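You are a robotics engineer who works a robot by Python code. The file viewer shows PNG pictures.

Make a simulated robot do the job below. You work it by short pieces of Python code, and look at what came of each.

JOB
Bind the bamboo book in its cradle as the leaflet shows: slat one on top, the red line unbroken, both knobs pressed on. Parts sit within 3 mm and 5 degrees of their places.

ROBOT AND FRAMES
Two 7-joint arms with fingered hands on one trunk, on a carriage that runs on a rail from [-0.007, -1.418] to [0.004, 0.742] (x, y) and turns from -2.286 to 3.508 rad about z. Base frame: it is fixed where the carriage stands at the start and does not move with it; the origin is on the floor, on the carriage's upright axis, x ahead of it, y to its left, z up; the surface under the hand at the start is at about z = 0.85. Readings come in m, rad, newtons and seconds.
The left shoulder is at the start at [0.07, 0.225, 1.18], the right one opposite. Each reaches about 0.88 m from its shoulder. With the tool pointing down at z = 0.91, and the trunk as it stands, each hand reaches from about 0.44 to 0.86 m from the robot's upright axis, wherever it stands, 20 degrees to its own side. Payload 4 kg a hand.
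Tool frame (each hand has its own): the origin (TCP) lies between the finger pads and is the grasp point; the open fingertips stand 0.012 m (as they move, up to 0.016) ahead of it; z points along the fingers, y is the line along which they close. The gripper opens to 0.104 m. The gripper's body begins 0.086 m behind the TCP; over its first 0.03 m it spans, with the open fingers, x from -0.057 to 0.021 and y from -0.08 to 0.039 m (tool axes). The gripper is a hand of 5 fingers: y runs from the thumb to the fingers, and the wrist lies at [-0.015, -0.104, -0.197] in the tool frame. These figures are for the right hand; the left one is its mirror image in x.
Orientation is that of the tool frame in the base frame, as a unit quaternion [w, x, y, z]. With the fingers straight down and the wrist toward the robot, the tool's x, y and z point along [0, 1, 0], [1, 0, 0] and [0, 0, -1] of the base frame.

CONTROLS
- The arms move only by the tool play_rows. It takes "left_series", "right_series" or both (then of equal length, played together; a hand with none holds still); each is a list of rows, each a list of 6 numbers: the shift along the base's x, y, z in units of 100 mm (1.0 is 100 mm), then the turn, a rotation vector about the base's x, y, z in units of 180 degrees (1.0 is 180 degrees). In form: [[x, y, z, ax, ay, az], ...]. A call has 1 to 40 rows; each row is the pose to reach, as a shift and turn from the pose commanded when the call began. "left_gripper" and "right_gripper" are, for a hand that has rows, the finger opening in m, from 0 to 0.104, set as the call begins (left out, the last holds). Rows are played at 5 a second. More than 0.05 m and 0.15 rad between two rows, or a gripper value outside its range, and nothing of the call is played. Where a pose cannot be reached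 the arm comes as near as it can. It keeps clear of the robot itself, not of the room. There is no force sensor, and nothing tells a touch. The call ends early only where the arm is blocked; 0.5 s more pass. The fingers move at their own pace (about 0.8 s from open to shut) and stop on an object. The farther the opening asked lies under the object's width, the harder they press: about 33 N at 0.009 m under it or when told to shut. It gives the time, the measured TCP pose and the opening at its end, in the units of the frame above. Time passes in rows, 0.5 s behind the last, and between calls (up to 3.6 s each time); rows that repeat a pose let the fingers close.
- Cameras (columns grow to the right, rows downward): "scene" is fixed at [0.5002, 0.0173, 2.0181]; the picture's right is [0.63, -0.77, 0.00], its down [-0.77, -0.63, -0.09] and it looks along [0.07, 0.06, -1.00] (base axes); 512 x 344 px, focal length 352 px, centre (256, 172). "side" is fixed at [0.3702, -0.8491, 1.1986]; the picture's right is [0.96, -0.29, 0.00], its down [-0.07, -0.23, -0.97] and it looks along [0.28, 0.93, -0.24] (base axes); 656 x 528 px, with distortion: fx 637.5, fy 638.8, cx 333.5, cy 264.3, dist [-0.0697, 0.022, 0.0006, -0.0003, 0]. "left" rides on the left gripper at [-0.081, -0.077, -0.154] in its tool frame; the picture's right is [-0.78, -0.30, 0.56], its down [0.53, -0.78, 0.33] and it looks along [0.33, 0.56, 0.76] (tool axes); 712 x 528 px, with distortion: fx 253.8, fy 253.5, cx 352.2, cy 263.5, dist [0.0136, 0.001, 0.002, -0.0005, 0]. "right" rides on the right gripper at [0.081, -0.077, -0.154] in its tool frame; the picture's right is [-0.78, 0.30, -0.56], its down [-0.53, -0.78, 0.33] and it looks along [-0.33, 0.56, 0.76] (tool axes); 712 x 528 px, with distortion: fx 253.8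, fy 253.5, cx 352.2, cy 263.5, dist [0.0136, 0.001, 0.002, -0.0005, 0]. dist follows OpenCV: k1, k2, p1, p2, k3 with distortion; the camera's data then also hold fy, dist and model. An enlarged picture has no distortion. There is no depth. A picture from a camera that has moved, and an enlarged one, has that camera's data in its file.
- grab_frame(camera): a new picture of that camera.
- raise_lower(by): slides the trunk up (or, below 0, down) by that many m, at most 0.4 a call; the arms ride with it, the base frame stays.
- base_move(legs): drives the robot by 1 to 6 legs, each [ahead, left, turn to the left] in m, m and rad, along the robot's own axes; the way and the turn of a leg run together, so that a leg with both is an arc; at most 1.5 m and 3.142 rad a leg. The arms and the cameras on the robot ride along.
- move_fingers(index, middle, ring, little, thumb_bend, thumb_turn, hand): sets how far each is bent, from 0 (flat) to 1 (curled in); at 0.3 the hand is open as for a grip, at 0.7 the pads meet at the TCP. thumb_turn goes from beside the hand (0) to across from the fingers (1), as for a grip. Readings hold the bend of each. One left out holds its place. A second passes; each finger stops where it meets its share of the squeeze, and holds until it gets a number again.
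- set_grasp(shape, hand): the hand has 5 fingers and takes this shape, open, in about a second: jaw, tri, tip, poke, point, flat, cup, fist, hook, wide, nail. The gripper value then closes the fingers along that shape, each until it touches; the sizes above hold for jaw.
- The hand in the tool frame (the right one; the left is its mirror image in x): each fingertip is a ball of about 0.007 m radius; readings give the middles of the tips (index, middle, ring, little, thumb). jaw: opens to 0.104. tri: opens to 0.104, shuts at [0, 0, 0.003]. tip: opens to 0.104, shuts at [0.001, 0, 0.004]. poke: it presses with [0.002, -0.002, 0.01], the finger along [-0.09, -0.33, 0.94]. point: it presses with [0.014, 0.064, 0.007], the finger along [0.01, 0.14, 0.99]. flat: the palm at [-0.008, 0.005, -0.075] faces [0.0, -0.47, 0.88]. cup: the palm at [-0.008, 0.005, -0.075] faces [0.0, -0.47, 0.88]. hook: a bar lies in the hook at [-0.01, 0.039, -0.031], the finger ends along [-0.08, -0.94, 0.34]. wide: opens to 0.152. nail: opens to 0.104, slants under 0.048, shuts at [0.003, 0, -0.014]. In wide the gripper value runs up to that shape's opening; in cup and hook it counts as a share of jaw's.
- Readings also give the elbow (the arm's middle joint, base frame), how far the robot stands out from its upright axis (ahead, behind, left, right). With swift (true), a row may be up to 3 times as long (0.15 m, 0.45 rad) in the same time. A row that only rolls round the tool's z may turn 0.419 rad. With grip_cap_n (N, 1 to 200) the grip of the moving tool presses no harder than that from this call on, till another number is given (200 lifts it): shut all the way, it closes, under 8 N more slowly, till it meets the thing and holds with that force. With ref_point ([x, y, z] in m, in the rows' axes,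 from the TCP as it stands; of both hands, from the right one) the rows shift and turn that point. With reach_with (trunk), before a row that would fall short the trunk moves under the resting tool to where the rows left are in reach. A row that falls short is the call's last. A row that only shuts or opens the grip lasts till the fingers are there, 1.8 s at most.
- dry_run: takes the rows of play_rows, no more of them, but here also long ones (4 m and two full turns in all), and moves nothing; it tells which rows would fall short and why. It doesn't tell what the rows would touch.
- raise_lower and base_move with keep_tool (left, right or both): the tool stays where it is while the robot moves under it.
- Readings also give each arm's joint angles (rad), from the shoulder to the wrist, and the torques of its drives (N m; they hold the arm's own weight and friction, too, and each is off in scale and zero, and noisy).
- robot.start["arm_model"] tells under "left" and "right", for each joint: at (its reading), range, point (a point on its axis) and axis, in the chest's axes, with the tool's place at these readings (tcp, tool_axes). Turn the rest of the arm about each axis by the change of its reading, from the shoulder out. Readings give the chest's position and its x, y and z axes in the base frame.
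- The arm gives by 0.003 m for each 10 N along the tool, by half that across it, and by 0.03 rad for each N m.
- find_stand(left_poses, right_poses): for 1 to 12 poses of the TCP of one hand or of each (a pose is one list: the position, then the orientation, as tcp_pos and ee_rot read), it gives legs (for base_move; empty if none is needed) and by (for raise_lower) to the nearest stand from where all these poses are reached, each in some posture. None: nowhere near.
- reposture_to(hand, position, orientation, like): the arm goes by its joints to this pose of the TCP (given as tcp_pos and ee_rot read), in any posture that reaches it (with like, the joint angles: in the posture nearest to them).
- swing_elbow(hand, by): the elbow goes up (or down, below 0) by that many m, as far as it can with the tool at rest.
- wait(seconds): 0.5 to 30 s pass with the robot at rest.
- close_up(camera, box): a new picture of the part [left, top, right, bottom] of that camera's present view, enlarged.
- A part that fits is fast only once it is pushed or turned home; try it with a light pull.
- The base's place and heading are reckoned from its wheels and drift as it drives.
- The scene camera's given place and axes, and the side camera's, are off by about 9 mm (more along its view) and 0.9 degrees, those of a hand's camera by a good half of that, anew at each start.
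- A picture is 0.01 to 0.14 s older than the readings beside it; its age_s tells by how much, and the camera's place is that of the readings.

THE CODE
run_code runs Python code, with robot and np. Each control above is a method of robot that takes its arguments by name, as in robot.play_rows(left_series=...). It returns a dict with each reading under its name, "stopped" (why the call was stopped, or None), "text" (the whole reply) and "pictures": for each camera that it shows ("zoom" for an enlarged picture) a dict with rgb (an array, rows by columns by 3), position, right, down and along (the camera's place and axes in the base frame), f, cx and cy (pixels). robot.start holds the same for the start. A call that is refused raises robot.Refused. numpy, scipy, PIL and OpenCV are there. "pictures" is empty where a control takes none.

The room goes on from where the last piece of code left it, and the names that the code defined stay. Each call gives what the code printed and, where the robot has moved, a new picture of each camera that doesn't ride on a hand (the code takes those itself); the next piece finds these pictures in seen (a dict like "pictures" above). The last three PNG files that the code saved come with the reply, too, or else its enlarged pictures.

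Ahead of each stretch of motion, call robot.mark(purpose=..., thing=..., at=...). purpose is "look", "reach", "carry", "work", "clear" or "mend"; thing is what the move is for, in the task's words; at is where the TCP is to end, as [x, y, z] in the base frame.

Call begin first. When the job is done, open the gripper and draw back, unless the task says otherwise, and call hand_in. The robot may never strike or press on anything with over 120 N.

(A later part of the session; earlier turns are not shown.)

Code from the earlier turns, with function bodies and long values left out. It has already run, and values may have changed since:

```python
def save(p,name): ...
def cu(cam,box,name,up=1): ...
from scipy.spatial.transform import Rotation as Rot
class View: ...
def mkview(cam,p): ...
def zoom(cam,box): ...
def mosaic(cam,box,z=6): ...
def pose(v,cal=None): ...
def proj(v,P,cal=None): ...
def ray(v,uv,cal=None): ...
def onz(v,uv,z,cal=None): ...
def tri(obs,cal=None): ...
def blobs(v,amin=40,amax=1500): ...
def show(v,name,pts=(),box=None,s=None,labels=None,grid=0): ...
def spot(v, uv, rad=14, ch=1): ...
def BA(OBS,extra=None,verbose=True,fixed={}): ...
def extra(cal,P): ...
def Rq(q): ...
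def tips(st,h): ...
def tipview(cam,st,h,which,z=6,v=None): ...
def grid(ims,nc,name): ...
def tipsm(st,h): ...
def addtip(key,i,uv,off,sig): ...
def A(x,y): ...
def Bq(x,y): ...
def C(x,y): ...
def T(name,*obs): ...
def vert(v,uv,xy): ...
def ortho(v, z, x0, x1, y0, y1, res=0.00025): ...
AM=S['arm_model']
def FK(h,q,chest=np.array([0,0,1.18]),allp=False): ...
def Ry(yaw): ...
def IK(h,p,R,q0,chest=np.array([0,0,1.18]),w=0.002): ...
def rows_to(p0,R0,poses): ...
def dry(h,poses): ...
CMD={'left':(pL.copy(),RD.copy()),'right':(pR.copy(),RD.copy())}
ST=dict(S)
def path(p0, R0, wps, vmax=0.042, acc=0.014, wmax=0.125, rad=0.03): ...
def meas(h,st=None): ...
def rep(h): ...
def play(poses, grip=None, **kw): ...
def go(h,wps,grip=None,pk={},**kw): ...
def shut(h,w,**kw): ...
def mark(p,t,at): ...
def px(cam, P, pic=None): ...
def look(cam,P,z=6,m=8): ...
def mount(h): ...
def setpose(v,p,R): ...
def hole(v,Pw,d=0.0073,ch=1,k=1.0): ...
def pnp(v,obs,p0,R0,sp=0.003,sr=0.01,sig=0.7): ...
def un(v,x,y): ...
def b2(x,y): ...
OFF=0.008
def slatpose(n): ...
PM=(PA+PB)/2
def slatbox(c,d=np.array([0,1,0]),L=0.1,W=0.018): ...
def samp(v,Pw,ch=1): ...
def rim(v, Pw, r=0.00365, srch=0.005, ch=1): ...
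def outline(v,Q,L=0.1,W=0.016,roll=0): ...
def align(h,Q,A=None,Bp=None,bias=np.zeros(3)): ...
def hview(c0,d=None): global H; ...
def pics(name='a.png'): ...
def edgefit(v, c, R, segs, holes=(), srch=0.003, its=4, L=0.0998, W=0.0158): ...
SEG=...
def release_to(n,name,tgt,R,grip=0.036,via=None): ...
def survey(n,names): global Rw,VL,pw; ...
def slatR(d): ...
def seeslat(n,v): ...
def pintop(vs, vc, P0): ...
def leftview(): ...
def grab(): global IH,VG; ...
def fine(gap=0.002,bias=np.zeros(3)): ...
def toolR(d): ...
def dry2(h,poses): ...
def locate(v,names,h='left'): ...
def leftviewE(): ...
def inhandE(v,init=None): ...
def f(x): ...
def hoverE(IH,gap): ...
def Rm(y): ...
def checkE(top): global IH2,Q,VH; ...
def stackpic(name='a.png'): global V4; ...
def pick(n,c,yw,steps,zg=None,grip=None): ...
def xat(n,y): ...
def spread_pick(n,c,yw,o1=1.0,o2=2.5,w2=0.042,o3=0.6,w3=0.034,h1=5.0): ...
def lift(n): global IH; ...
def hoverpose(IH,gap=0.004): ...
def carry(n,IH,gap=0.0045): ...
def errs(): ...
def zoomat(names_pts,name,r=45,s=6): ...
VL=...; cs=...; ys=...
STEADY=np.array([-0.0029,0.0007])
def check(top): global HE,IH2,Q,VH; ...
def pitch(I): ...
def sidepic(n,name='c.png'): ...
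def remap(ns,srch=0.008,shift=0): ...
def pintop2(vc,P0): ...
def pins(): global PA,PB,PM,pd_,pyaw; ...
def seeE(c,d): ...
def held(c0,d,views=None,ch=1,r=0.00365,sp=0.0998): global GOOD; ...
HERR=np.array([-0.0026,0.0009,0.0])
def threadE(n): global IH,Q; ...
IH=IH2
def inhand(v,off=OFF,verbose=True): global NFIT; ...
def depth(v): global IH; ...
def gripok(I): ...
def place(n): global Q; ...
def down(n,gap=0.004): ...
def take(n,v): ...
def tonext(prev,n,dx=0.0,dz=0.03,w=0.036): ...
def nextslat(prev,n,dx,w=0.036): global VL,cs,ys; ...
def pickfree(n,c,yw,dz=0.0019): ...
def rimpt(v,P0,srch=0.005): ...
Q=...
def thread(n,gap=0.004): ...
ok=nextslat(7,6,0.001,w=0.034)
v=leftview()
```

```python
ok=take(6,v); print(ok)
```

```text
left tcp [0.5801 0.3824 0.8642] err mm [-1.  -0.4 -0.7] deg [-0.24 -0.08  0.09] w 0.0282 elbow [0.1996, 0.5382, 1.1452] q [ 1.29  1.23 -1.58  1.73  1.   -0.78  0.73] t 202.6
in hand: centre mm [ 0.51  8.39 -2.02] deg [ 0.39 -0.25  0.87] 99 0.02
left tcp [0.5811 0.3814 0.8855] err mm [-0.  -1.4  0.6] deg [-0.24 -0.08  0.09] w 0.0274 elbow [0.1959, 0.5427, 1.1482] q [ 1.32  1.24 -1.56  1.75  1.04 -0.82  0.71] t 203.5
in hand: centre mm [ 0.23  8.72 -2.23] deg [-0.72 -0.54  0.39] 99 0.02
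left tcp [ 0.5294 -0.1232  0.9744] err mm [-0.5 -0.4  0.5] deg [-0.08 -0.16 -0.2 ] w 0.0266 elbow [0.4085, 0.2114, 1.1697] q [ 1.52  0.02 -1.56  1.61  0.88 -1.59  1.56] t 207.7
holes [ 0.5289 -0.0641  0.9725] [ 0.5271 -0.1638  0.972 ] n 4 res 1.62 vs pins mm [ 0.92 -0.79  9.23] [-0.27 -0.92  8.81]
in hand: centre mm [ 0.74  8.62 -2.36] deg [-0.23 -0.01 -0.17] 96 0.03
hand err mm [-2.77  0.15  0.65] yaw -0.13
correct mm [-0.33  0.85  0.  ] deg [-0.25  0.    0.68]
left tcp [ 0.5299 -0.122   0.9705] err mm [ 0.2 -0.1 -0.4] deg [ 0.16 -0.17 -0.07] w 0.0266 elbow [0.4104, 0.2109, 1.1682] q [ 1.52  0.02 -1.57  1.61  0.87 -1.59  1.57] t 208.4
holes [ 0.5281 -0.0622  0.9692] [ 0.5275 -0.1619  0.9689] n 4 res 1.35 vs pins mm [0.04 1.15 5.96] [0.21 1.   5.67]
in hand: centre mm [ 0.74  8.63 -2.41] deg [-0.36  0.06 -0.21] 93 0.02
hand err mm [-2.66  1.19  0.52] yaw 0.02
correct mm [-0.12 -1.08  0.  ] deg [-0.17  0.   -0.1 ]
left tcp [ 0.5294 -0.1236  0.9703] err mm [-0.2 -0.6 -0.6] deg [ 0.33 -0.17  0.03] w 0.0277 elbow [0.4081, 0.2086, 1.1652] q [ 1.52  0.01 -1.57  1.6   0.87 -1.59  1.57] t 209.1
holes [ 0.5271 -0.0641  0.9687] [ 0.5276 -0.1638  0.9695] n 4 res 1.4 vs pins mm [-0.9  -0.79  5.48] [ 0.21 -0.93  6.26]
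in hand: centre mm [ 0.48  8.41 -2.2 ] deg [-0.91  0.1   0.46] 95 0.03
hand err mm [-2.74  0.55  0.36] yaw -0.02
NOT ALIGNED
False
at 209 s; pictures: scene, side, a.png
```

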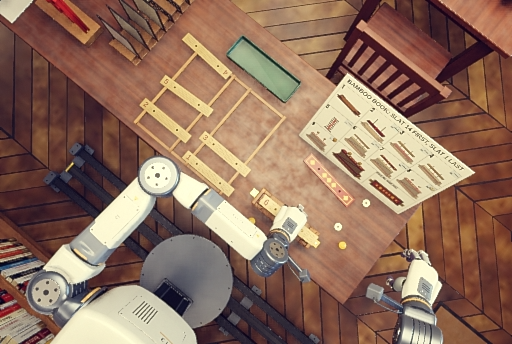

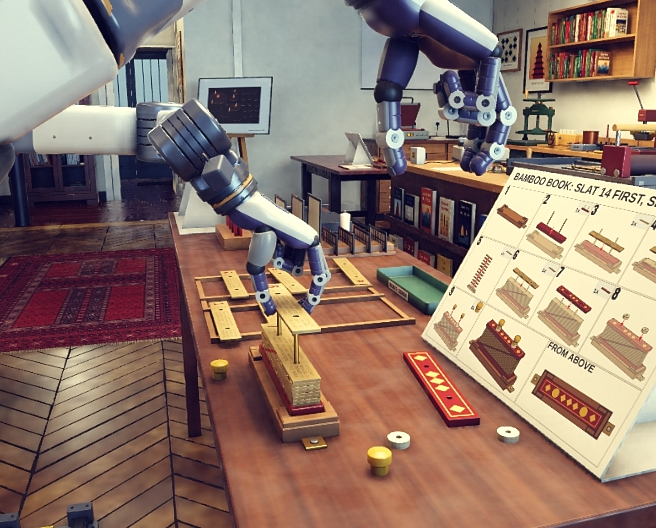

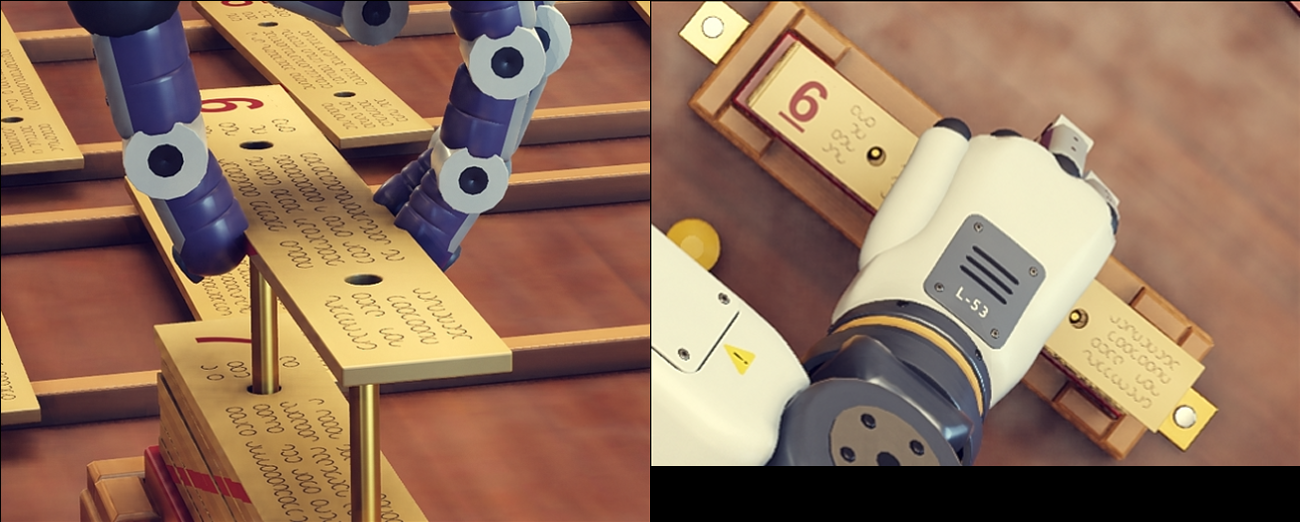

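```python
print(STEADY); ok=thread(6); print(ok)
```

```text
[-0.0029  0.0007]
bias mm [0.46 0.76 0.  ]
left tcp [ 0.5294 -0.1229  0.9604] err mm [-0.6 -0.7  0.4] deg [ 0.01  0.16 -0.  ] w 0.0278 elbow [0.4094, 0.2144, 1.1596] q [ 1.5   0.02 -1.57  1.61  0.86 -1.57  1.57] t 210.6
holes [ 0.5278 -0.0633  0.9579] [ 0.5274 -0.163   0.9594] n 4 res 1.24 vs pins mm [-0.27  0.06 -5.37] [ 0.09 -0.09 -3.87]
in hand: centre mm [ 0.34  8.45 -1.92] deg [-0.99  0.4   0.46] 96 0.02
hand err mm [-2.87  0.61  0.45] yaw -0.01
left tcp [ 0.5294 -0.1219  0.9229] err mm [-0.7  0.3  0.5] deg [ 0.01  0.16 -0.  ] w 0.0278 elbow [0.4038, 0.2146, 1.1386] q [ 1.44  0.02 -1.62  1.59  0.79 -1.53  1.59] t 211.8
True
at 212 s; pictures: scene, side, a.png, c.png
```

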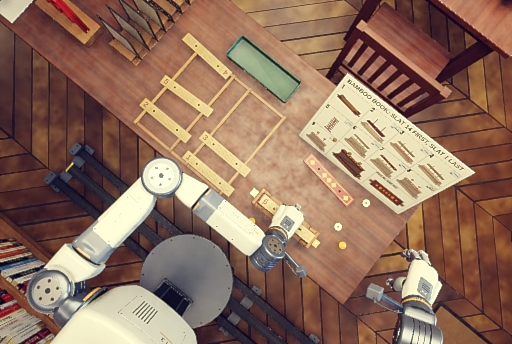

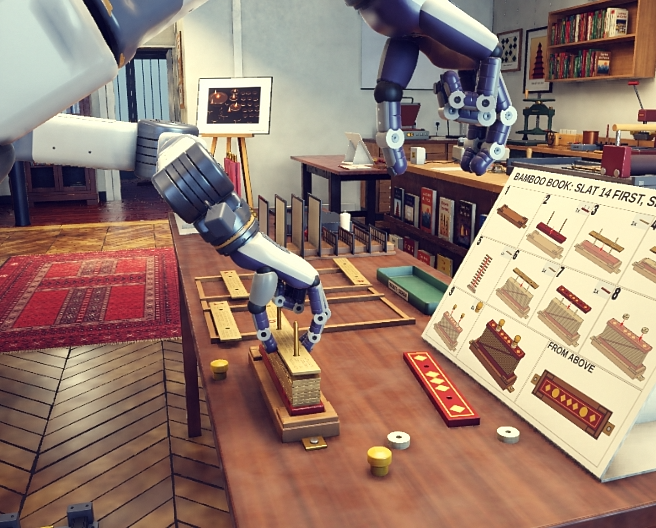

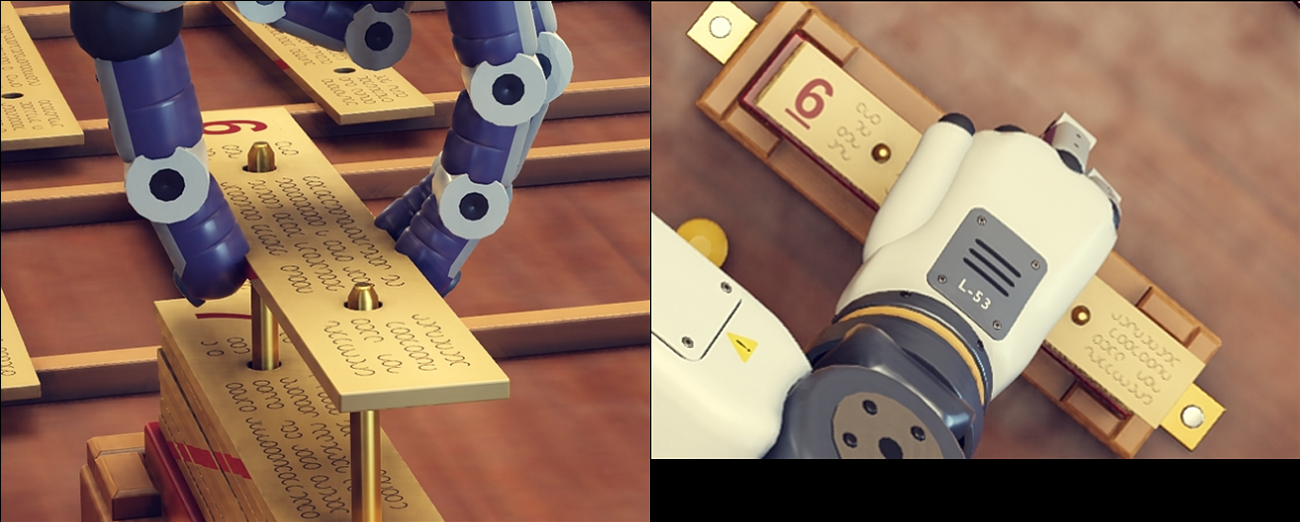

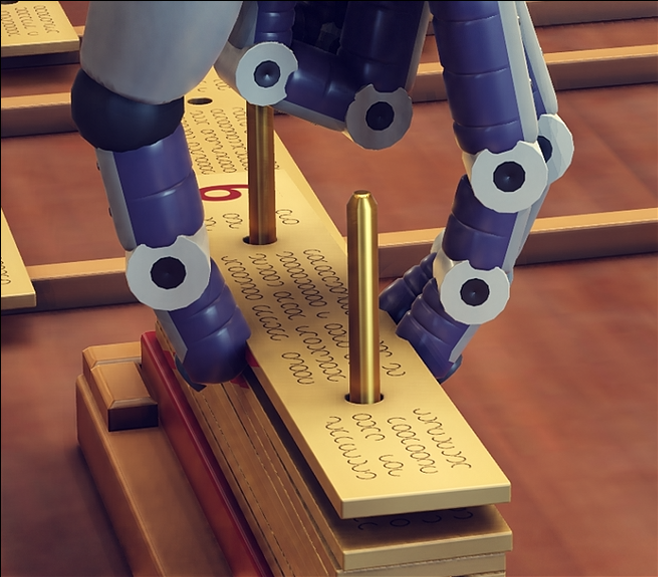

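```python
def fine(gap=0.002,k=0.7):
    p0,R0=CMD['left']; p1,R1,zt=align('left',Q); zt2=PM[2]+0.004+gap
    p1=p0+(p1-p0)*k+np.append(0.5*(HE[:2]-STEADY),0)*0; R1=Rot.from_rotvec(Rot.from_matrix(R1@R0.T).as_rotvec()*0.8).as_matrix()@R0
    go('left',[(p1+[0,0,min(0,zt2-zt)],R1,0.003)])
    return check(np.array([PM[0],PM[1],min(zt,zt2)]))
def place(n):
    global Q
    Q=carry(n,IH)
    for it in range(3):
        if not(GOOD and NFIT>70 and ST['left_gripper_width']>0.02): print('BAD MEASURE'); return False
        e=np.linalg.norm(errs(),axis=1).max()
        if e>0.004 or abs(Q[0,2]-Q[1,2])>0.004: print('ODD'); return False
        if e<0.0013 and abs(errs()[0,0]-errs()[1,0])<0.0012: break
        if it==2: print('NOT ALIGNED'); return False
        Q=fine(0.002)
    return thread(n)
remap([2,5],srch=0.008); print([ (n,slatpose(n)[0].round(4),round(slatpose(n)[2],2)) for n in (2,5)])
ok=nextslat(6,5,0.0015,w=0.041); print(ok)
if ok: v=pickfree(5,cs,ys)
```

```text
2 [-3.5  0.1] [ 0. -0.]
5 [0. 0.] [-0.  0.]
[(2, array([0.5295, 0.3946, 0.8633]), np.float64(-0.53)), (5, array([0.6368, 0.3932, 0.8633]), np.float64(2.87))]
left tcp [0.6387 0.3851 0.8952] err mm [-0.  -0.2 -0.3] deg [ 0.    0.   -0.11] w 0.0418 elbow [0.2413, 0.5193, 1.1421] q [ 1.32  1.09 -1.5   1.54  1.06 -0.88  0.68] t 217.1
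pin [ 0.528  -0.0633  0.9632] moved mm [0. 0. 0.] 162.7
pin [ 0.5273 -0.1629  0.9632] moved mm [0. 0. 0.] 157.9
raw dz mm -0.61 tilt [ 0.22 -0.83  0.12] 98 0.05
slat seen at [0.6372 0.3937 0.8631] vs map mm [ 0.43  0.52 -0.18]
2.9862889719014403 2.865125482838111
True
left tcp [0.637  0.3858 0.8659] err mm [-0.7  0.1  0.9] deg [ 0.08  0.08 -0.07] w 0.0418 elbow [0.2411, 0.5131, 1.1354] q [ 1.26  1.07 -1.5   1.52  1.02 -0.82  0.7 ] t 218.4
in hand: centre mm [ 0.62  7.64 -3.27] deg [ 0.17 -0.68  0.05] 99 0.04
at 218 s; pictures: scene, side, b.png
```

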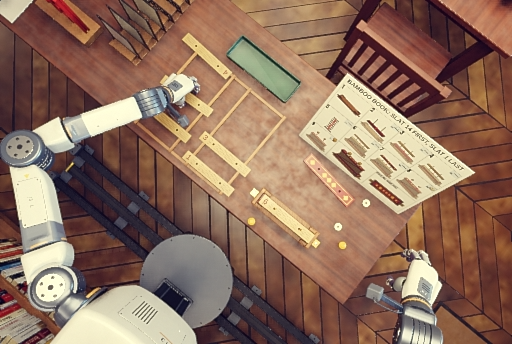

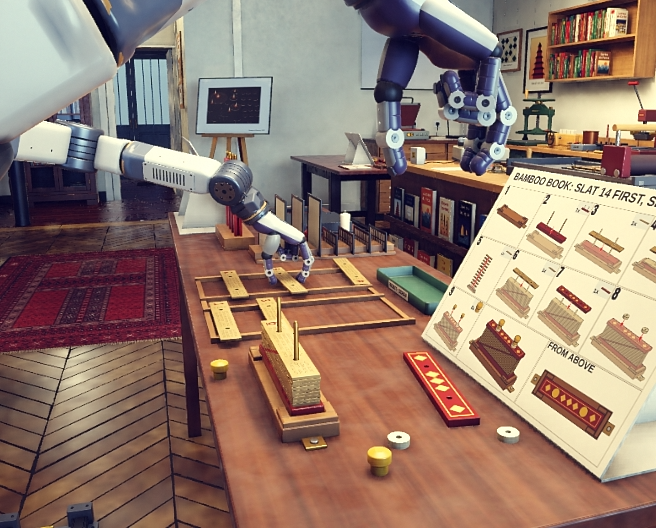

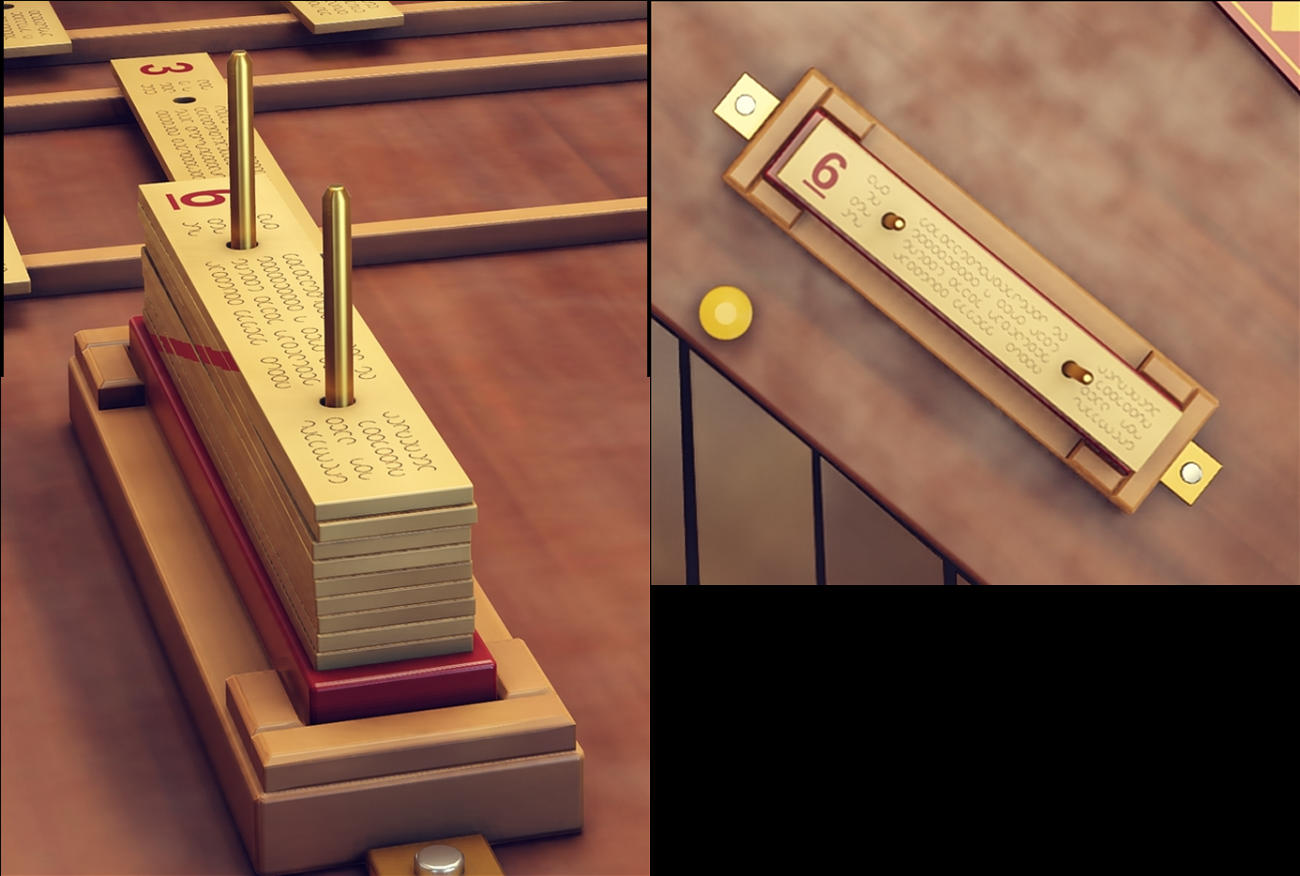

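```python
ok=take(5,v); print(ok)
```

```text
left tcp [0.6384 0.3839 0.8656] err mm [ 0.7 -1.8  1.6] deg [ 0.   -0.16 -0.07] w 0.0418 elbow [0.2443, 0.515, 1.1346] q [ 1.26  1.07 -1.5   1.51  1.02 -0.82  0.7 ] t 218.8
in hand: centre mm [ 0.06  8.53 -2.33] deg [ 0.17 -0.63  0.1 ] 99 0.05
left tcp [0.6384 0.384  0.8657] err mm [ 0.7 -1.7  1.7] deg [ 0.   -0.16 -0.07] w 0.0281 elbow [0.2443, 0.515, 1.1346] q [ 1.26  1.07 -1.5   1.51  1.02 -0.82  0.7 ] t 219.9
in hand: centre mm [-0.23  8.44 -2.3 ] deg [ 0.16 -0.5   0.99] 99 0.03
left tcp [0.6381 0.385  0.8843] err mm [ 0.4 -0.7  0.3] deg [ 0.   -0.16 -0.07] w 0.0281 elbow [0.2414, 0.5158, 1.1372] q [ 1.29  1.08 -1.49  1.53  1.05 -0.86  0.68] t 221.0
in hand: centre mm [-0.66  8.57 -2.16] deg [-1.08 -0.1   1.94] 99 0.05
left tcp [ 0.5305 -0.1228  0.9732] err mm [-0.1 -0.1 -0.5] deg [ 0.21 -0.18 -0.03] w 0.0265 elbow [0.411, 0.2142, 1.1633] q [ 1.5   0.02 -1.55  1.61  0.85 -1.59  1.52] t 225.5
holes [ 0.5293 -0.0637  0.9719] [ 0.5275 -0.1633  0.9723] n 4 res 2.65 vs pins mm [ 1.25 -0.32  8.65] [ 0.15 -0.43  9.05]
in hand: centre mm [-0.05  8.05 -2.57] deg [-0.49  0.18  1.97] 96 0.05
hand err mm [-2.49  1.07  0.77] yaw -0.67
bias mm [-0.41  0.63  0.  ]
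left tcp [ 0.5301 -0.1223  0.9598] err mm [-0.1 -0.3 -0.1] deg [ 0.21 -0.18 -0.07] w 0.027 elbow [0.411, 0.2096, 1.1623] q [ 1.5   0.02 -1.58  1.61  0.86 -1.57  1.55] t 227.4
holes [ 0.5284 -0.0631  0.9591] [ 0.5277 -0.1629  0.958 ] n 4 res 3.55 vs pins mm [ 0.38  0.19 -4.16] [ 0.4   0.05 -5.2 ]
in hand: centre mm [-0.22  8.23 -1.94] deg [-0.53  1.08  1.62] 94 0.05
hand err mm [-2.15  0.76  0.46] yaw -0.12
left tcp [ 0.5284 -0.1227  0.9266] err mm [-1.6 -0.6  0.3] deg [ 0.21 -0.18 -0.07] w 0.0273 elbow [0.4088, 0.2123, 1.1432] q [ 1.45  0.02 -1.62  1.59  0.8  -1.53  1.57] t 228.7
True
at 229 s; pictures: scene, side, a.png, c.png
```

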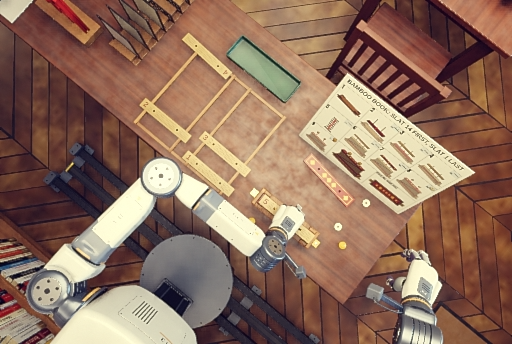

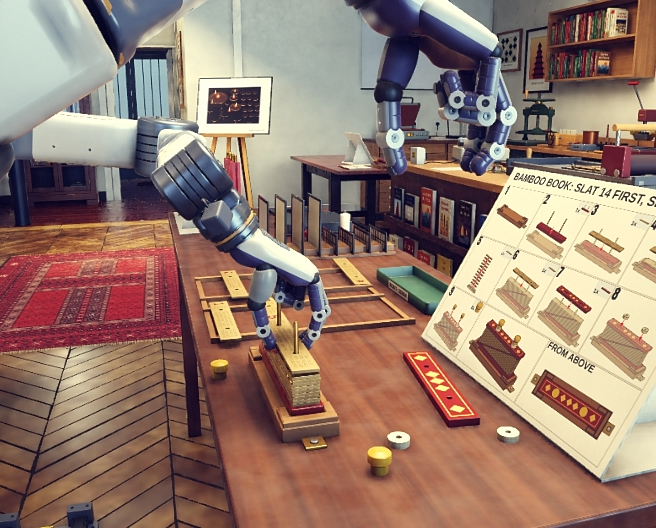

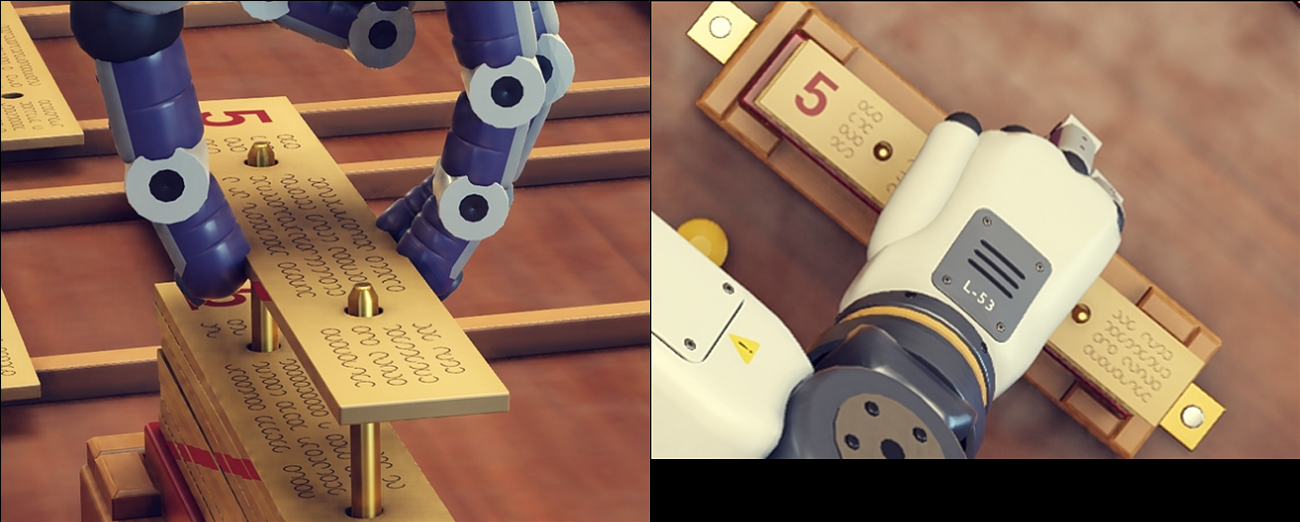

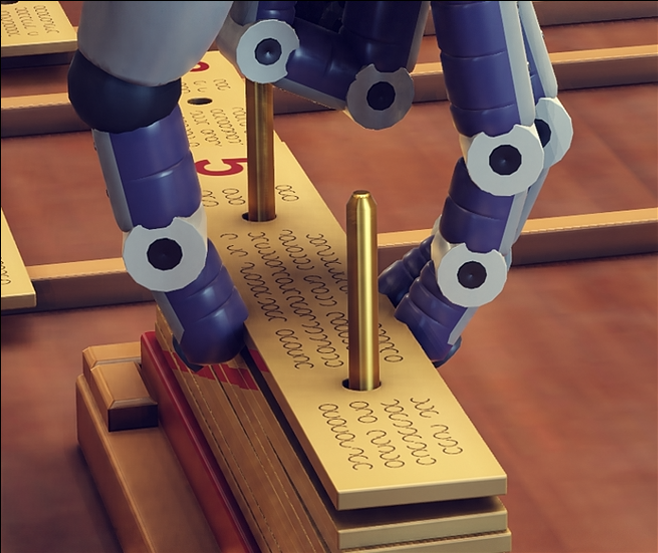

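```python
am=robot.start['arm_model']['left']; print(am if not isinstance(am,dict) else {k:(v if k!='joints' else [(j['range']) for j in v]) for k,v in am.items()})
print(ST["left joints allow a turn about the tool's z of"],ST['chest position'],ST['trunk travel left (down, up)'])
c,d,yw=slatpose(4)
V4s={'scene':look('scene',slatbox(c,d),m=20),'side':look('side',slatbox(c,d),m=25)}
grid([show(V4s[k],None,s=700/V4s[k].img.shape[1]) for k in('side','scene')],2,'a.png')
```

```text
{'at': [1.07425, 0.82362, -0.30665, 1.92684, 0.97913, -1.98025, 0.51051], 'range': [[-1.15192, 2.96706], [-0.40143, 2.56563], [-2.56563, 2.56563], [0.03491, 2.51327], [-2.86234, 2.86234], [-2.00713, 2.00713], [-3.00197, 3.00197]], 'point': [[0.07, 0.155, 0.0], [0.07, 0.225, 0.0], [0.1309, 0.2998, -0.033], [0.2861, 0.4703, -0.0954], [0.3428, 0.4368, -0.0145], [0.4298, 0.3393, 0.1595], [0.4629, 0.3393, 0.1156]], 'axis': [[0.0, -1.0, 0.0], [0.4764, 0.0, 0.8792], [-0.5975, -0.7336, 0.3237], [0.4711, -0.6478, -0.5986], [-0.3999, 0.448, -0.7996], [-0.3897, -0.8727, -0.2941], [-0.6018, -0.0004, 0.7987]], 'slides': [False, False, False, False, False, False, False], 'tcp': [0.5342, 0.3244, -0.0377], 'tool_axes': [[-0.0006, 1.0, 0.0001], [1.0, 0.0006, 0.0], [0.0, 0.0001, -1.0]]}
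[2.793, -1.222] [-0.0004, -0.0011, 1.1854] [-0.679, 0.261]
at 229 s; pictures: a.png
```

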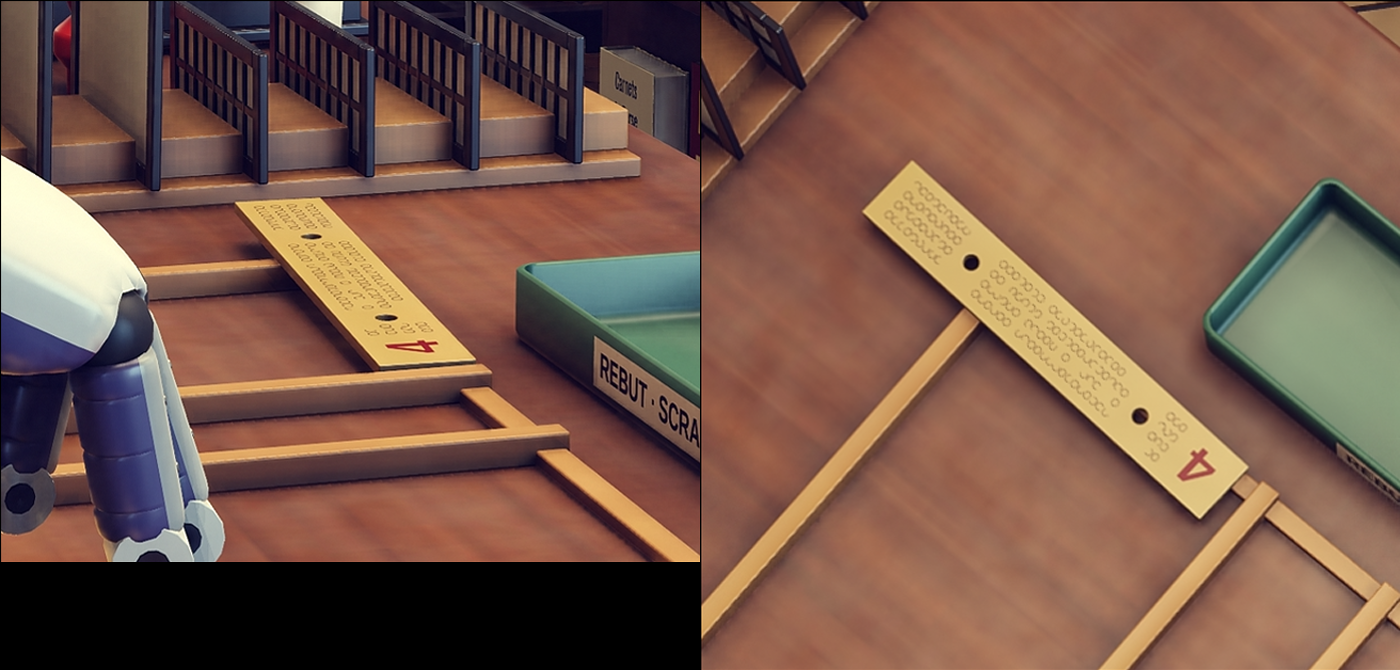

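```python
ch=np.array([0,0,1.185]); rg=np.array(AM['left']['range'])
qc=np.array(ST['left_joint angles'])
def sweep(p,q,yaws,ch=ch):
    for y in yaws:
        q,e=IK('left',np.array(p),Ry(y),q,ch)
        if y%30==0 or e>0.002:
            _,_,pts=FK('left',q,ch,True); print(y,q.round(2),round(e*1000,1),'elbow',pts[3].round(2),'wrist',pts[5].round(2))
        if e>0.004: break
    return q
print('cradle'); sweep([0.528,-0.105,0.96],qc,range(0,-200,-5))
print('slat4 neg'); q4,_=IK('left',np.array([0.786,0.42,0.865]),Ry(0),np.array([1.26,1.07,-1.5,1.51,1.02,-0.82,0.7]),ch); sweep([0.786,0.42,0.865],q4,range(0,-200,-5))
print('slat4 pos'); sweep([0.786,0.42,0.865],q4,range(0,200,5))
rng=np.random.default_rng(0)
for name,p,y in (('cradle',[0.528,-0.105,0.94],180),('slat4',[0.786,0.436,0.865],177)):
    sols=[]
    for i in range(40):
        q,e=IK('left',np.array(p),Ry(y),rng.uniform(rg[:,0],rg[:,1]),ch,w=0.0003)
        sols.append((e,q))
    sols.sort(key=lambda s:s[0])
    print(name)
    for e,q in sols[:12]:
        _,_,pts=FK('left',q,ch,True); print(round(e*1000,1),q.round(2),pts[3].round(2))
```

```text
cradle
0 [ 1.49  0.07 -1.57  1.66  0.85 -1.58  1.58] 0.0 elbow [0.41 0.23 1.16] wrist [ 0.42 -0.09  1.16]
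-30 [ 1.49  0.22 -1.57  1.72  0.93 -1.23  1.08] 0.0 elbow [0.41 0.28 1.16] wrist [ 0.45 -0.04  1.16]
-60 [ 1.47  0.28 -1.53  1.64  1.26 -0.98  0.37] 0.0 elbow [0.4  0.3  1.15] wrist [ 0.49 -0.01  1.16]
-90 [ 1.41  0.24 -1.42  1.43  1.66 -1.07 -0.46] 0.0 elbow [0.4  0.29 1.13] wrist [ 0.54 -0.    1.16]
-120 [ 1.39  0.09 -1.34  1.13  1.89 -1.38 -1.12] 0.0 elbow [0.41 0.24 1.13] wrist [ 0.59 -0.02  1.16]
-150 [ 1.43 -0.12 -1.35  0.76  1.95 -1.73 -1.69] 0.0 elbow [0.4  0.16 1.14] wrist [ 0.63 -0.07  1.16]
-180 [ 1.54 -0.37 -1.64  0.37  2.07 -1.98 -2.32] 2.9 elbow [0.38 0.08 1.17] wrist [ 0.63 -0.12  1.16]
-185 [ 1.56 -0.37 -1.72  0.39  2.12 -1.98 -2.39] 6.1 elbow [0.38 0.08 1.18] wrist [ 0.62 -0.12  1.16]
slat4 neg
0 [ 1.32  0.47 -1.2   0.31  1.41 -0.8  -0.24] 0.0 elbow [0.37 0.36 1.11] wrist [0.68 0.43 1.06]
-10 [ 1.34  0.4  -1.09  0.12  1.53 -0.83 -0.64] 5.0 elbow [0.38 0.34 1.12] wrist [0.68 0.45 1.06]
slat4 pos
0 [ 1.32  0.47 -1.2   0.31  1.41 -0.8  -0.24] 0.0 elbow [0.37 0.36 1.11] wrist [0.68 0.43 1.06]
30 [ 1.34  0.48 -1.42  0.5   1.02 -0.88  0.72] 0.0 elbow [0.37 0.37 1.12] wrist [0.69 0.38 1.06]
55 [ 1.37  0.24 -1.47  0.12  0.93 -0.99  1.06] 3.5 elbow [0.4  0.29 1.12] wrist [0.71 0.34 1.06]
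60 [ 1.37  0.23 -1.48  0.12  0.91 -1.03  1.16] 7.7 elbow [0.4  0.28 1.12] wrist [0.71 0.34 1.06]
cradle
3.6 [ 1.49 -0.37 -1.57  0.36  1.96 -1.97 -2.33] [0.38 0.08 1.16]
3.6 [ 1.49 -0.37 -1.57  0.36  1.96 -1.97 -2.33] [0.38 0.08 1.16]
3.6 [ 1.49 -0.37 -1.56  0.36  1.96 -1.97 -2.33] [0.38 0.08 1.16]
3.6 [ 1.49 -0.37 -1.56  0.36  1.96 -1.97 -2.33] [0.38 0.08 1.16]
3.6 [ 1.49 -0.37 -1.57  0.36 -1.17  1.97  0.82] [0.38 0.08 1.16]
3.6 [ 1.49 -0.37 -1.57  0.36 -1.17  1.97  0.82] [0.38 0.08 1.16]
3.6 [ 1.49 -0.37 -1.58  0.36 -1.17  1.96  0.81] [0.38 0.08 1.16]
3.6 [ 1.49 -0.37 -1.56  0.36 -1.18  1.97  0.82] [0.38 0.08 1.16]
3.6 [ 1.49 -0.37 -1.58  0.36 -1.16  1.96  0.81] [0.38 0.08 1.16]
90.6 [ 1.47 -0.37  2.54  0.06 -1.99 -1.98 -2.64] [0.39 0.11 1.14]
90.6 [ 1.47 -0.37  2.54  0.06 -1.99 -1.98 -2.64] [0.39 0.11 1.14]
90.7 [ 1.47 -0.37  2.54  0.06  1.15  1.98  0.5 ] [0.39 0.11 1.14]
slat4
126.9 [ 1.45  0.17  1.87  0.12 -2.03 -1.56  2.77] [0.4  0.3  1.14]
126.9 [ 1.43  0.17  1.47  0.12 -1.63 -1.58  2.76] [0.4  0.3  1.14]
126.9 [ 1.41  0.17  1.2   0.12 -1.35 -1.6   2.76] [0.4  0.3  1.14]
126.9 [ 1.41  0.17  1.16  0.12 -1.32 -1.6   2.76] [0.4  0.3  1.14]
126.9 [ 1.41  0.17  1.15  0.12 -1.3  -1.6   2.76] [0.4  0.3  1.14]
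126.9 [ 1.39  0.18  0.92  0.12 -1.07 -1.61  2.77] [0.4  0.3  1.14]
126.9 [ 1.39  0.18  0.74  0.12 -0.89 -1.62  2.77] [0.4  0.3  1.14]
126.9 [ 1.45  0.28 -1.9   0.12  1.74 -1.57  2.88] [0.4  0.3  1.14]
126.9 [ 1.45  0.28 -1.89  0.12  1.73 -1.57  2.88] [0.4  0.3  1.14]
126.9 [ 1.45  0.28 -1.82  0.12  1.66 -1.58  2.88] [0.4  0.3  1.14]
126.9 [ 1.41  0.28 -1.28  0.12 -2.02  1.61 -0.26] [0.4  0.3  1.14]
126.9 [ 1.41  0.28 -1.19  0.12 -2.1   1.62 -0.27] [0.4  0.3  1.14]
at 229 s; pictures: none, as the robot has not moved
```

```python
qa=np.array([1.29,1.23,-1.58,1.73,1.0,-0.78,0.73])
for p in ([0.585,0.40,0.868],[0.60,0.40,0.868],[0.62,0.18,0.868],[0.49,0.40,0.868]):
    print(p); q,_=IK('left',np.array(p),Ry(0),qa,ch); sweep(p,q,range(0,-200,-5))
vs=mosaic('scene',[125,20,300,200],5)
im=ortho(vs,0.8593,0.43,0.86,0.05,0.56,res=0.0004); from PIL import Image; Image.fromarray(im).save('a.png')
```

```text
[0.585, 0.4, 0.868]
0 [ 1.29  1.23 -1.58  1.69  1.04 -0.77  0.69] 0.0 elbow [0.2  0.54 1.15] wrist [0.48 0.41 1.07]
-30 [ 1.26  1.22 -1.52  1.51  1.69 -0.7  -0.34] 0.0 elbow [0.2  0.54 1.14] wrist [0.5  0.47 1.07]
-60 [ 1.21  1.1  -1.39  1.23  2.05 -1.03 -1.13] 0.0 elbow [0.23 0.52 1.13] wrist [0.55 0.5  1.07]
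-90 [ 1.26  0.91 -1.38  0.91  2.1  -1.45 -1.68] 0.0 elbow [0.28 0.48 1.12] wrist [0.6  0.5  1.07]
-120 [ 1.33  0.68 -1.45  0.55  2.01 -1.8  -2.21] 0.0 elbow [0.34 0.42 1.12] wrist [0.65 0.48 1.07]
-150 [ 1.4   0.45 -1.73  0.24  1.96 -1.98 -2.81] 0.2 elbow [0.38 0.35 1.13] wrist [0.68 0.44 1.07]
-170 [ 1.41  0.51 -1.69  0.49  1.77 -1.98 -2.97] 4.9 elbow [0.37 0.37 1.13] wrist [0.68 0.4  1.07]
[0.6, 0.4, 0.868]
0 [ 1.3   1.19 -1.58  1.63  1.06 -0.77  0.66] 0.0 elbow [0.21 0.53 1.15] wrist [0.5  0.41 1.07]
-30 [ 1.26  1.18 -1.5   1.45  1.7  -0.72 -0.37] 0.0 elbow [0.21 0.53 1.14] wrist [0.52 0.47 1.07]
-60 [ 1.21  1.05 -1.37  1.16  2.05 -1.06 -1.15] 0.0 elbow [0.25 0.51 1.12] wrist [0.56 0.5  1.07]
-90 [ 1.27  0.84 -1.36  0.8   2.09 -1.48 -1.71] 0.0 elbow [0.3  0.47 1.12] wrist [0.61 0.5  1.07]
-120 [ 1.36  0.53 -1.46  0.26  1.97 -1.86 -2.34] 0.1 elbow [0.37 0.38 1.12] wrist [0.67 0.48 1.07]
-130 [ 1.37  0.44 -1.51  0.12  1.92 -1.93 -2.56] 4.0 elbow [0.38 0.35 1.12] wrist [0.67 0.47 1.07]
-135 [ 1.38  0.42 -1.53  0.12  1.89 -1.94 -2.63] 5.8 elbow [0.38 0.35 1.12] wrist [0.68 0.46 1.07]
[0.62, 0.18, 0.868]
0 [ 1.3   0.76 -1.56  1.71  0.76 -1.1   1.16] 0.0 elbow [0.32 0.44 1.12] wrist [0.52 0.19 1.07]
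-30 [ 1.34  0.83 -1.6   1.63  1.15 -0.78  0.42] 0.0 elbow [0.31 0.46 1.13] wrist [0.54 0.25 1.07]
-60 [ 1.29  0.78 -1.48  1.42  1.71 -0.85 -0.55] 0.0 elbow [0.32 0.45 1.11] wrist [0.58 0.28 1.07]
-90 [ 1.27  0.64 -1.38  1.12  1.96 -1.21 -1.25] 0.0 elbow [0.34 0.41 1.1 ] wrist [0.63 0.28 1.07]
-120 [ 1.32  0.42 -1.4   0.76  1.99 -1.59 -1.8 ] 0.0 elbow [0.38 0.35 1.11] wrist [0.69 0.26 1.07]
-150 [ 1.38  0.13 -1.5   0.29  1.89 -1.9  -2.42] 0.0 elbow [0.4  0.25 1.12] wrist [0.72 0.22 1.07]
-160 [ 1.39  0.02 -1.56  0.12  1.83 -1.96 -2.66] 2.3 elbow [0.4  0.21 1.12] wrist [0.72 0.2  1.07]
-165 [ 1.39  0.01 -1.61  0.12  1.83 -1.98 -2.74] 3.5 elbow [0.4  0.21 1.12] wrist [0.72 0.19 1.07]
-170 [ 1.41 -0.   -1.8   0.13  1.98 -1.98 -2.82] 4.4 elbow [0.4  0.21 1.12] wrist [0.72 0.18 1.07]
[0.49, 0.4, 0.868]
0 [ 1.25  1.47 -1.61  2.01  0.89 -0.75  0.84] 0.0 elbow [0.12 0.56 1.17] wrist [0.39 0.41 1.07]
-30 [ 1.26  1.48 -1.61  1.84  1.59 -0.61 -0.22] 0.0 elbow [0.12 0.56 1.17] wrist [0.41 0.47 1.07]
-60 [ 1.24  1.38 -1.54  1.62  2.08 -0.89 -1.08] 0.0 elbow [0.15 0.56 1.16] wrist [0.45 0.5  1.07]
-90 [ 1.25  1.23 -1.51  1.4   2.17 -1.27 -1.58] 0.0 elbow [0.2  0.54 1.14] wrist [0.5  0.5  1.07]
-120 [ 1.3   1.07 -1.52  1.23  2.11 -1.6  -1.99] 0.0 elbow [0.24 0.51 1.14] wrist [0.56 0.48 1.07]
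-150 [ 1.34  0.95 -1.57  1.17  1.96 -1.83 -2.39] 0.0 elbow [0.28 0.49 1.14] wrist [0.59 0.44 1.07]
-180 [ 1.39  0.89 -1.64  1.24  1.76 -1.94 -2.77] 0.0 elbow [0.3  0.48 1.14] wrist [0.59 0.39 1.07]
at 229 s; pictures: a.png
```

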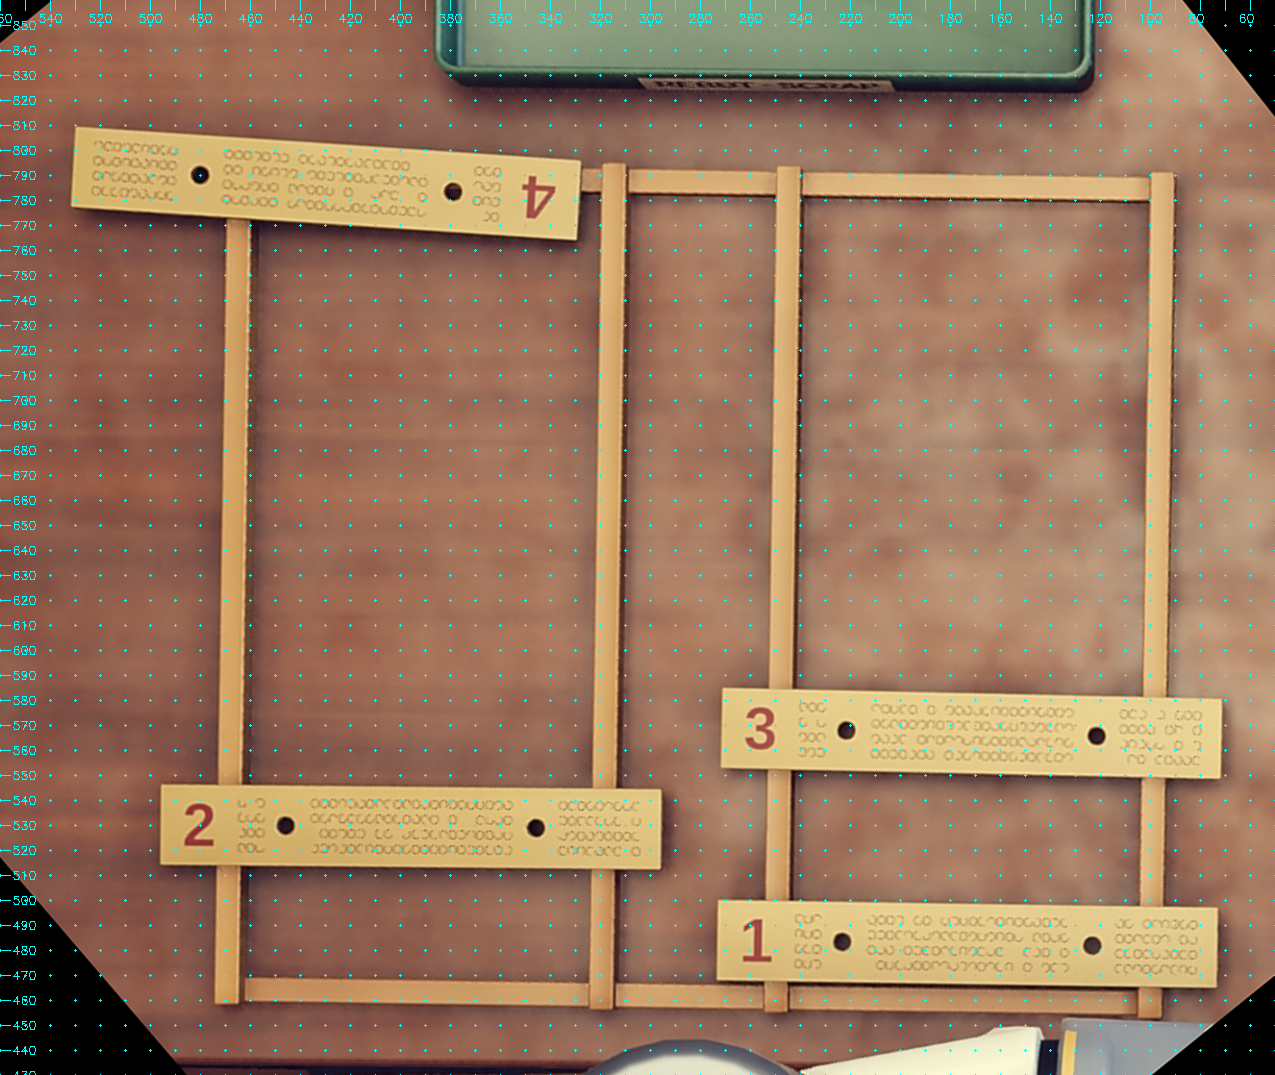

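```python
print(SEG,HERR)
c4,d4,y4=slatpose(4); R4=toolR(d4); print(c4,d4,y4,R4)
g4=c4-d4*OFF+[0,0,0.002]
S4=np.array([0.473,0.392,0.8633]); RS4=Ry(-180.5)
gs=S4+[0,OFF,0.0025]
p0,R0=CMD['left']
dry2('left',[(p0+[0,0,0.1],R0),(g4+[0,0,0.03],R4),(g4,R4),(g4+[0,0,0.02],R4),(np.array([0.68,0.41,0.915]),Ry(-25)),(np.array([0.56,0.40,0.915]),Ry(-90)),(np.array([0.49,0.40,0.90]),Ry(-150)),(gs+[0,0,0.02],RS4),(gs,RS4)])
```

```text
[((-0.0998, -0.014, 0), (-0.0998, 0.014, 0), (-1, 0, 0)), ((-0.097, 0.0158, 0), (-0.028, 0.0158, 0), (0, 1, 0)), ((-0.097, -0.0158, 0), (-0.022, -0.0158, 0), (0, -1, 0)), ((0.0998, 0.002, 0), (0.0998, 0.014, 0), (1, 0, 0)), ((0.08, 0.0158, 0), (0.097, 0.0158, 0), (0, 1, 0))] [-0.0026  0.0009  0.    ]
[0.7862 0.4285 0.8621] [0.0572 0.9976 0.0382] -3.2824321976209463 [[ 0.0572  0.9984  0.0022]
 [ 0.9976 -0.0573  0.0382]
 [ 0.0382  0.     -0.9993]]
every row is in reach
left fingertips at the last pose, as now bent (base frame): [[0.452, 0.409, 0.862], [0.452, 0.391, 0.862], [0.476, 0.375, 0.932], [0.477, 0.363, 0.937], [0.494, 0.4, 0.863]]
at 229 s; pictures: scene, side
```

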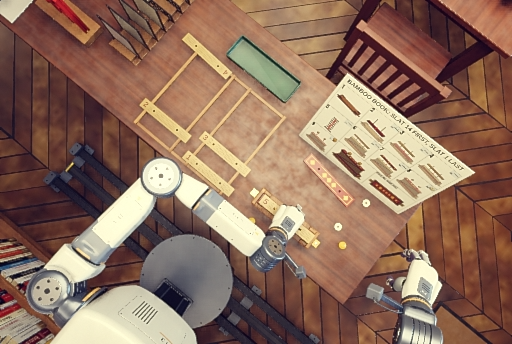

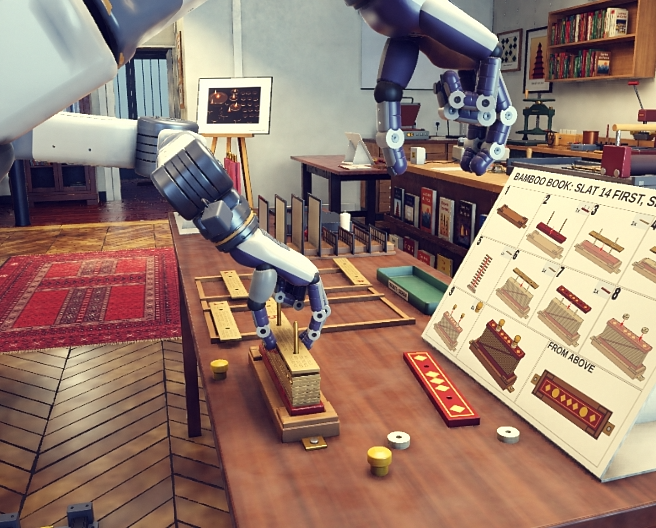

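```python
tgt=g4+R4[:,1]*0.001+[0,0,0.03]
ps=release_to(4,'slat 5',tgt,R4,via=[(np.array([tgt[0]-0.03,tgt[1]-0.06,0.985]),R4,None,0.07)])
mark('reach','slat 4, after letting go of slat 5',g4)
play({'left':ps},{'left':0.040}); stackpic('b.png'); pins()
VL=setpose(mosaic('left',[250,120,560,420],5),*CMD['left']); cs,ys=seeslat(4,VL); print(ys,y4,ST['chest position'])
show(VL,'c.png',s=0.6)
```

```text
left tcp [0.7857 0.4211 0.8933] err mm [-1.   0.6 -0.5] deg [-0.25 -0.09  0.04] w 0.0407 elbow [0.364, 0.3786, 1.1276] q [ 1.36  0.53 -1.3   0.44  1.44 -0.84 -0.22] t 234.3
pin [ 0.5279 -0.0633  0.9632] moved mm [-0.09  0.01  0.  ] 160.9
pin [ 0.5273 -0.1629  0.9632] moved mm [-0.09  0.01  0.  ] 161.5
raw dz mm -0.53 tilt [ 0.44 -0.77 -0.04] 96 0.02
slat seen at [0.7872 0.4291 0.862 ] vs map mm [ 1.    0.59 -0.16]
-3.288608390743061 -3.2824321976209463 [-0.0005, 0.0001, 1.1819]
at 234 s; pictures: scene, side, b.png, c.png
```

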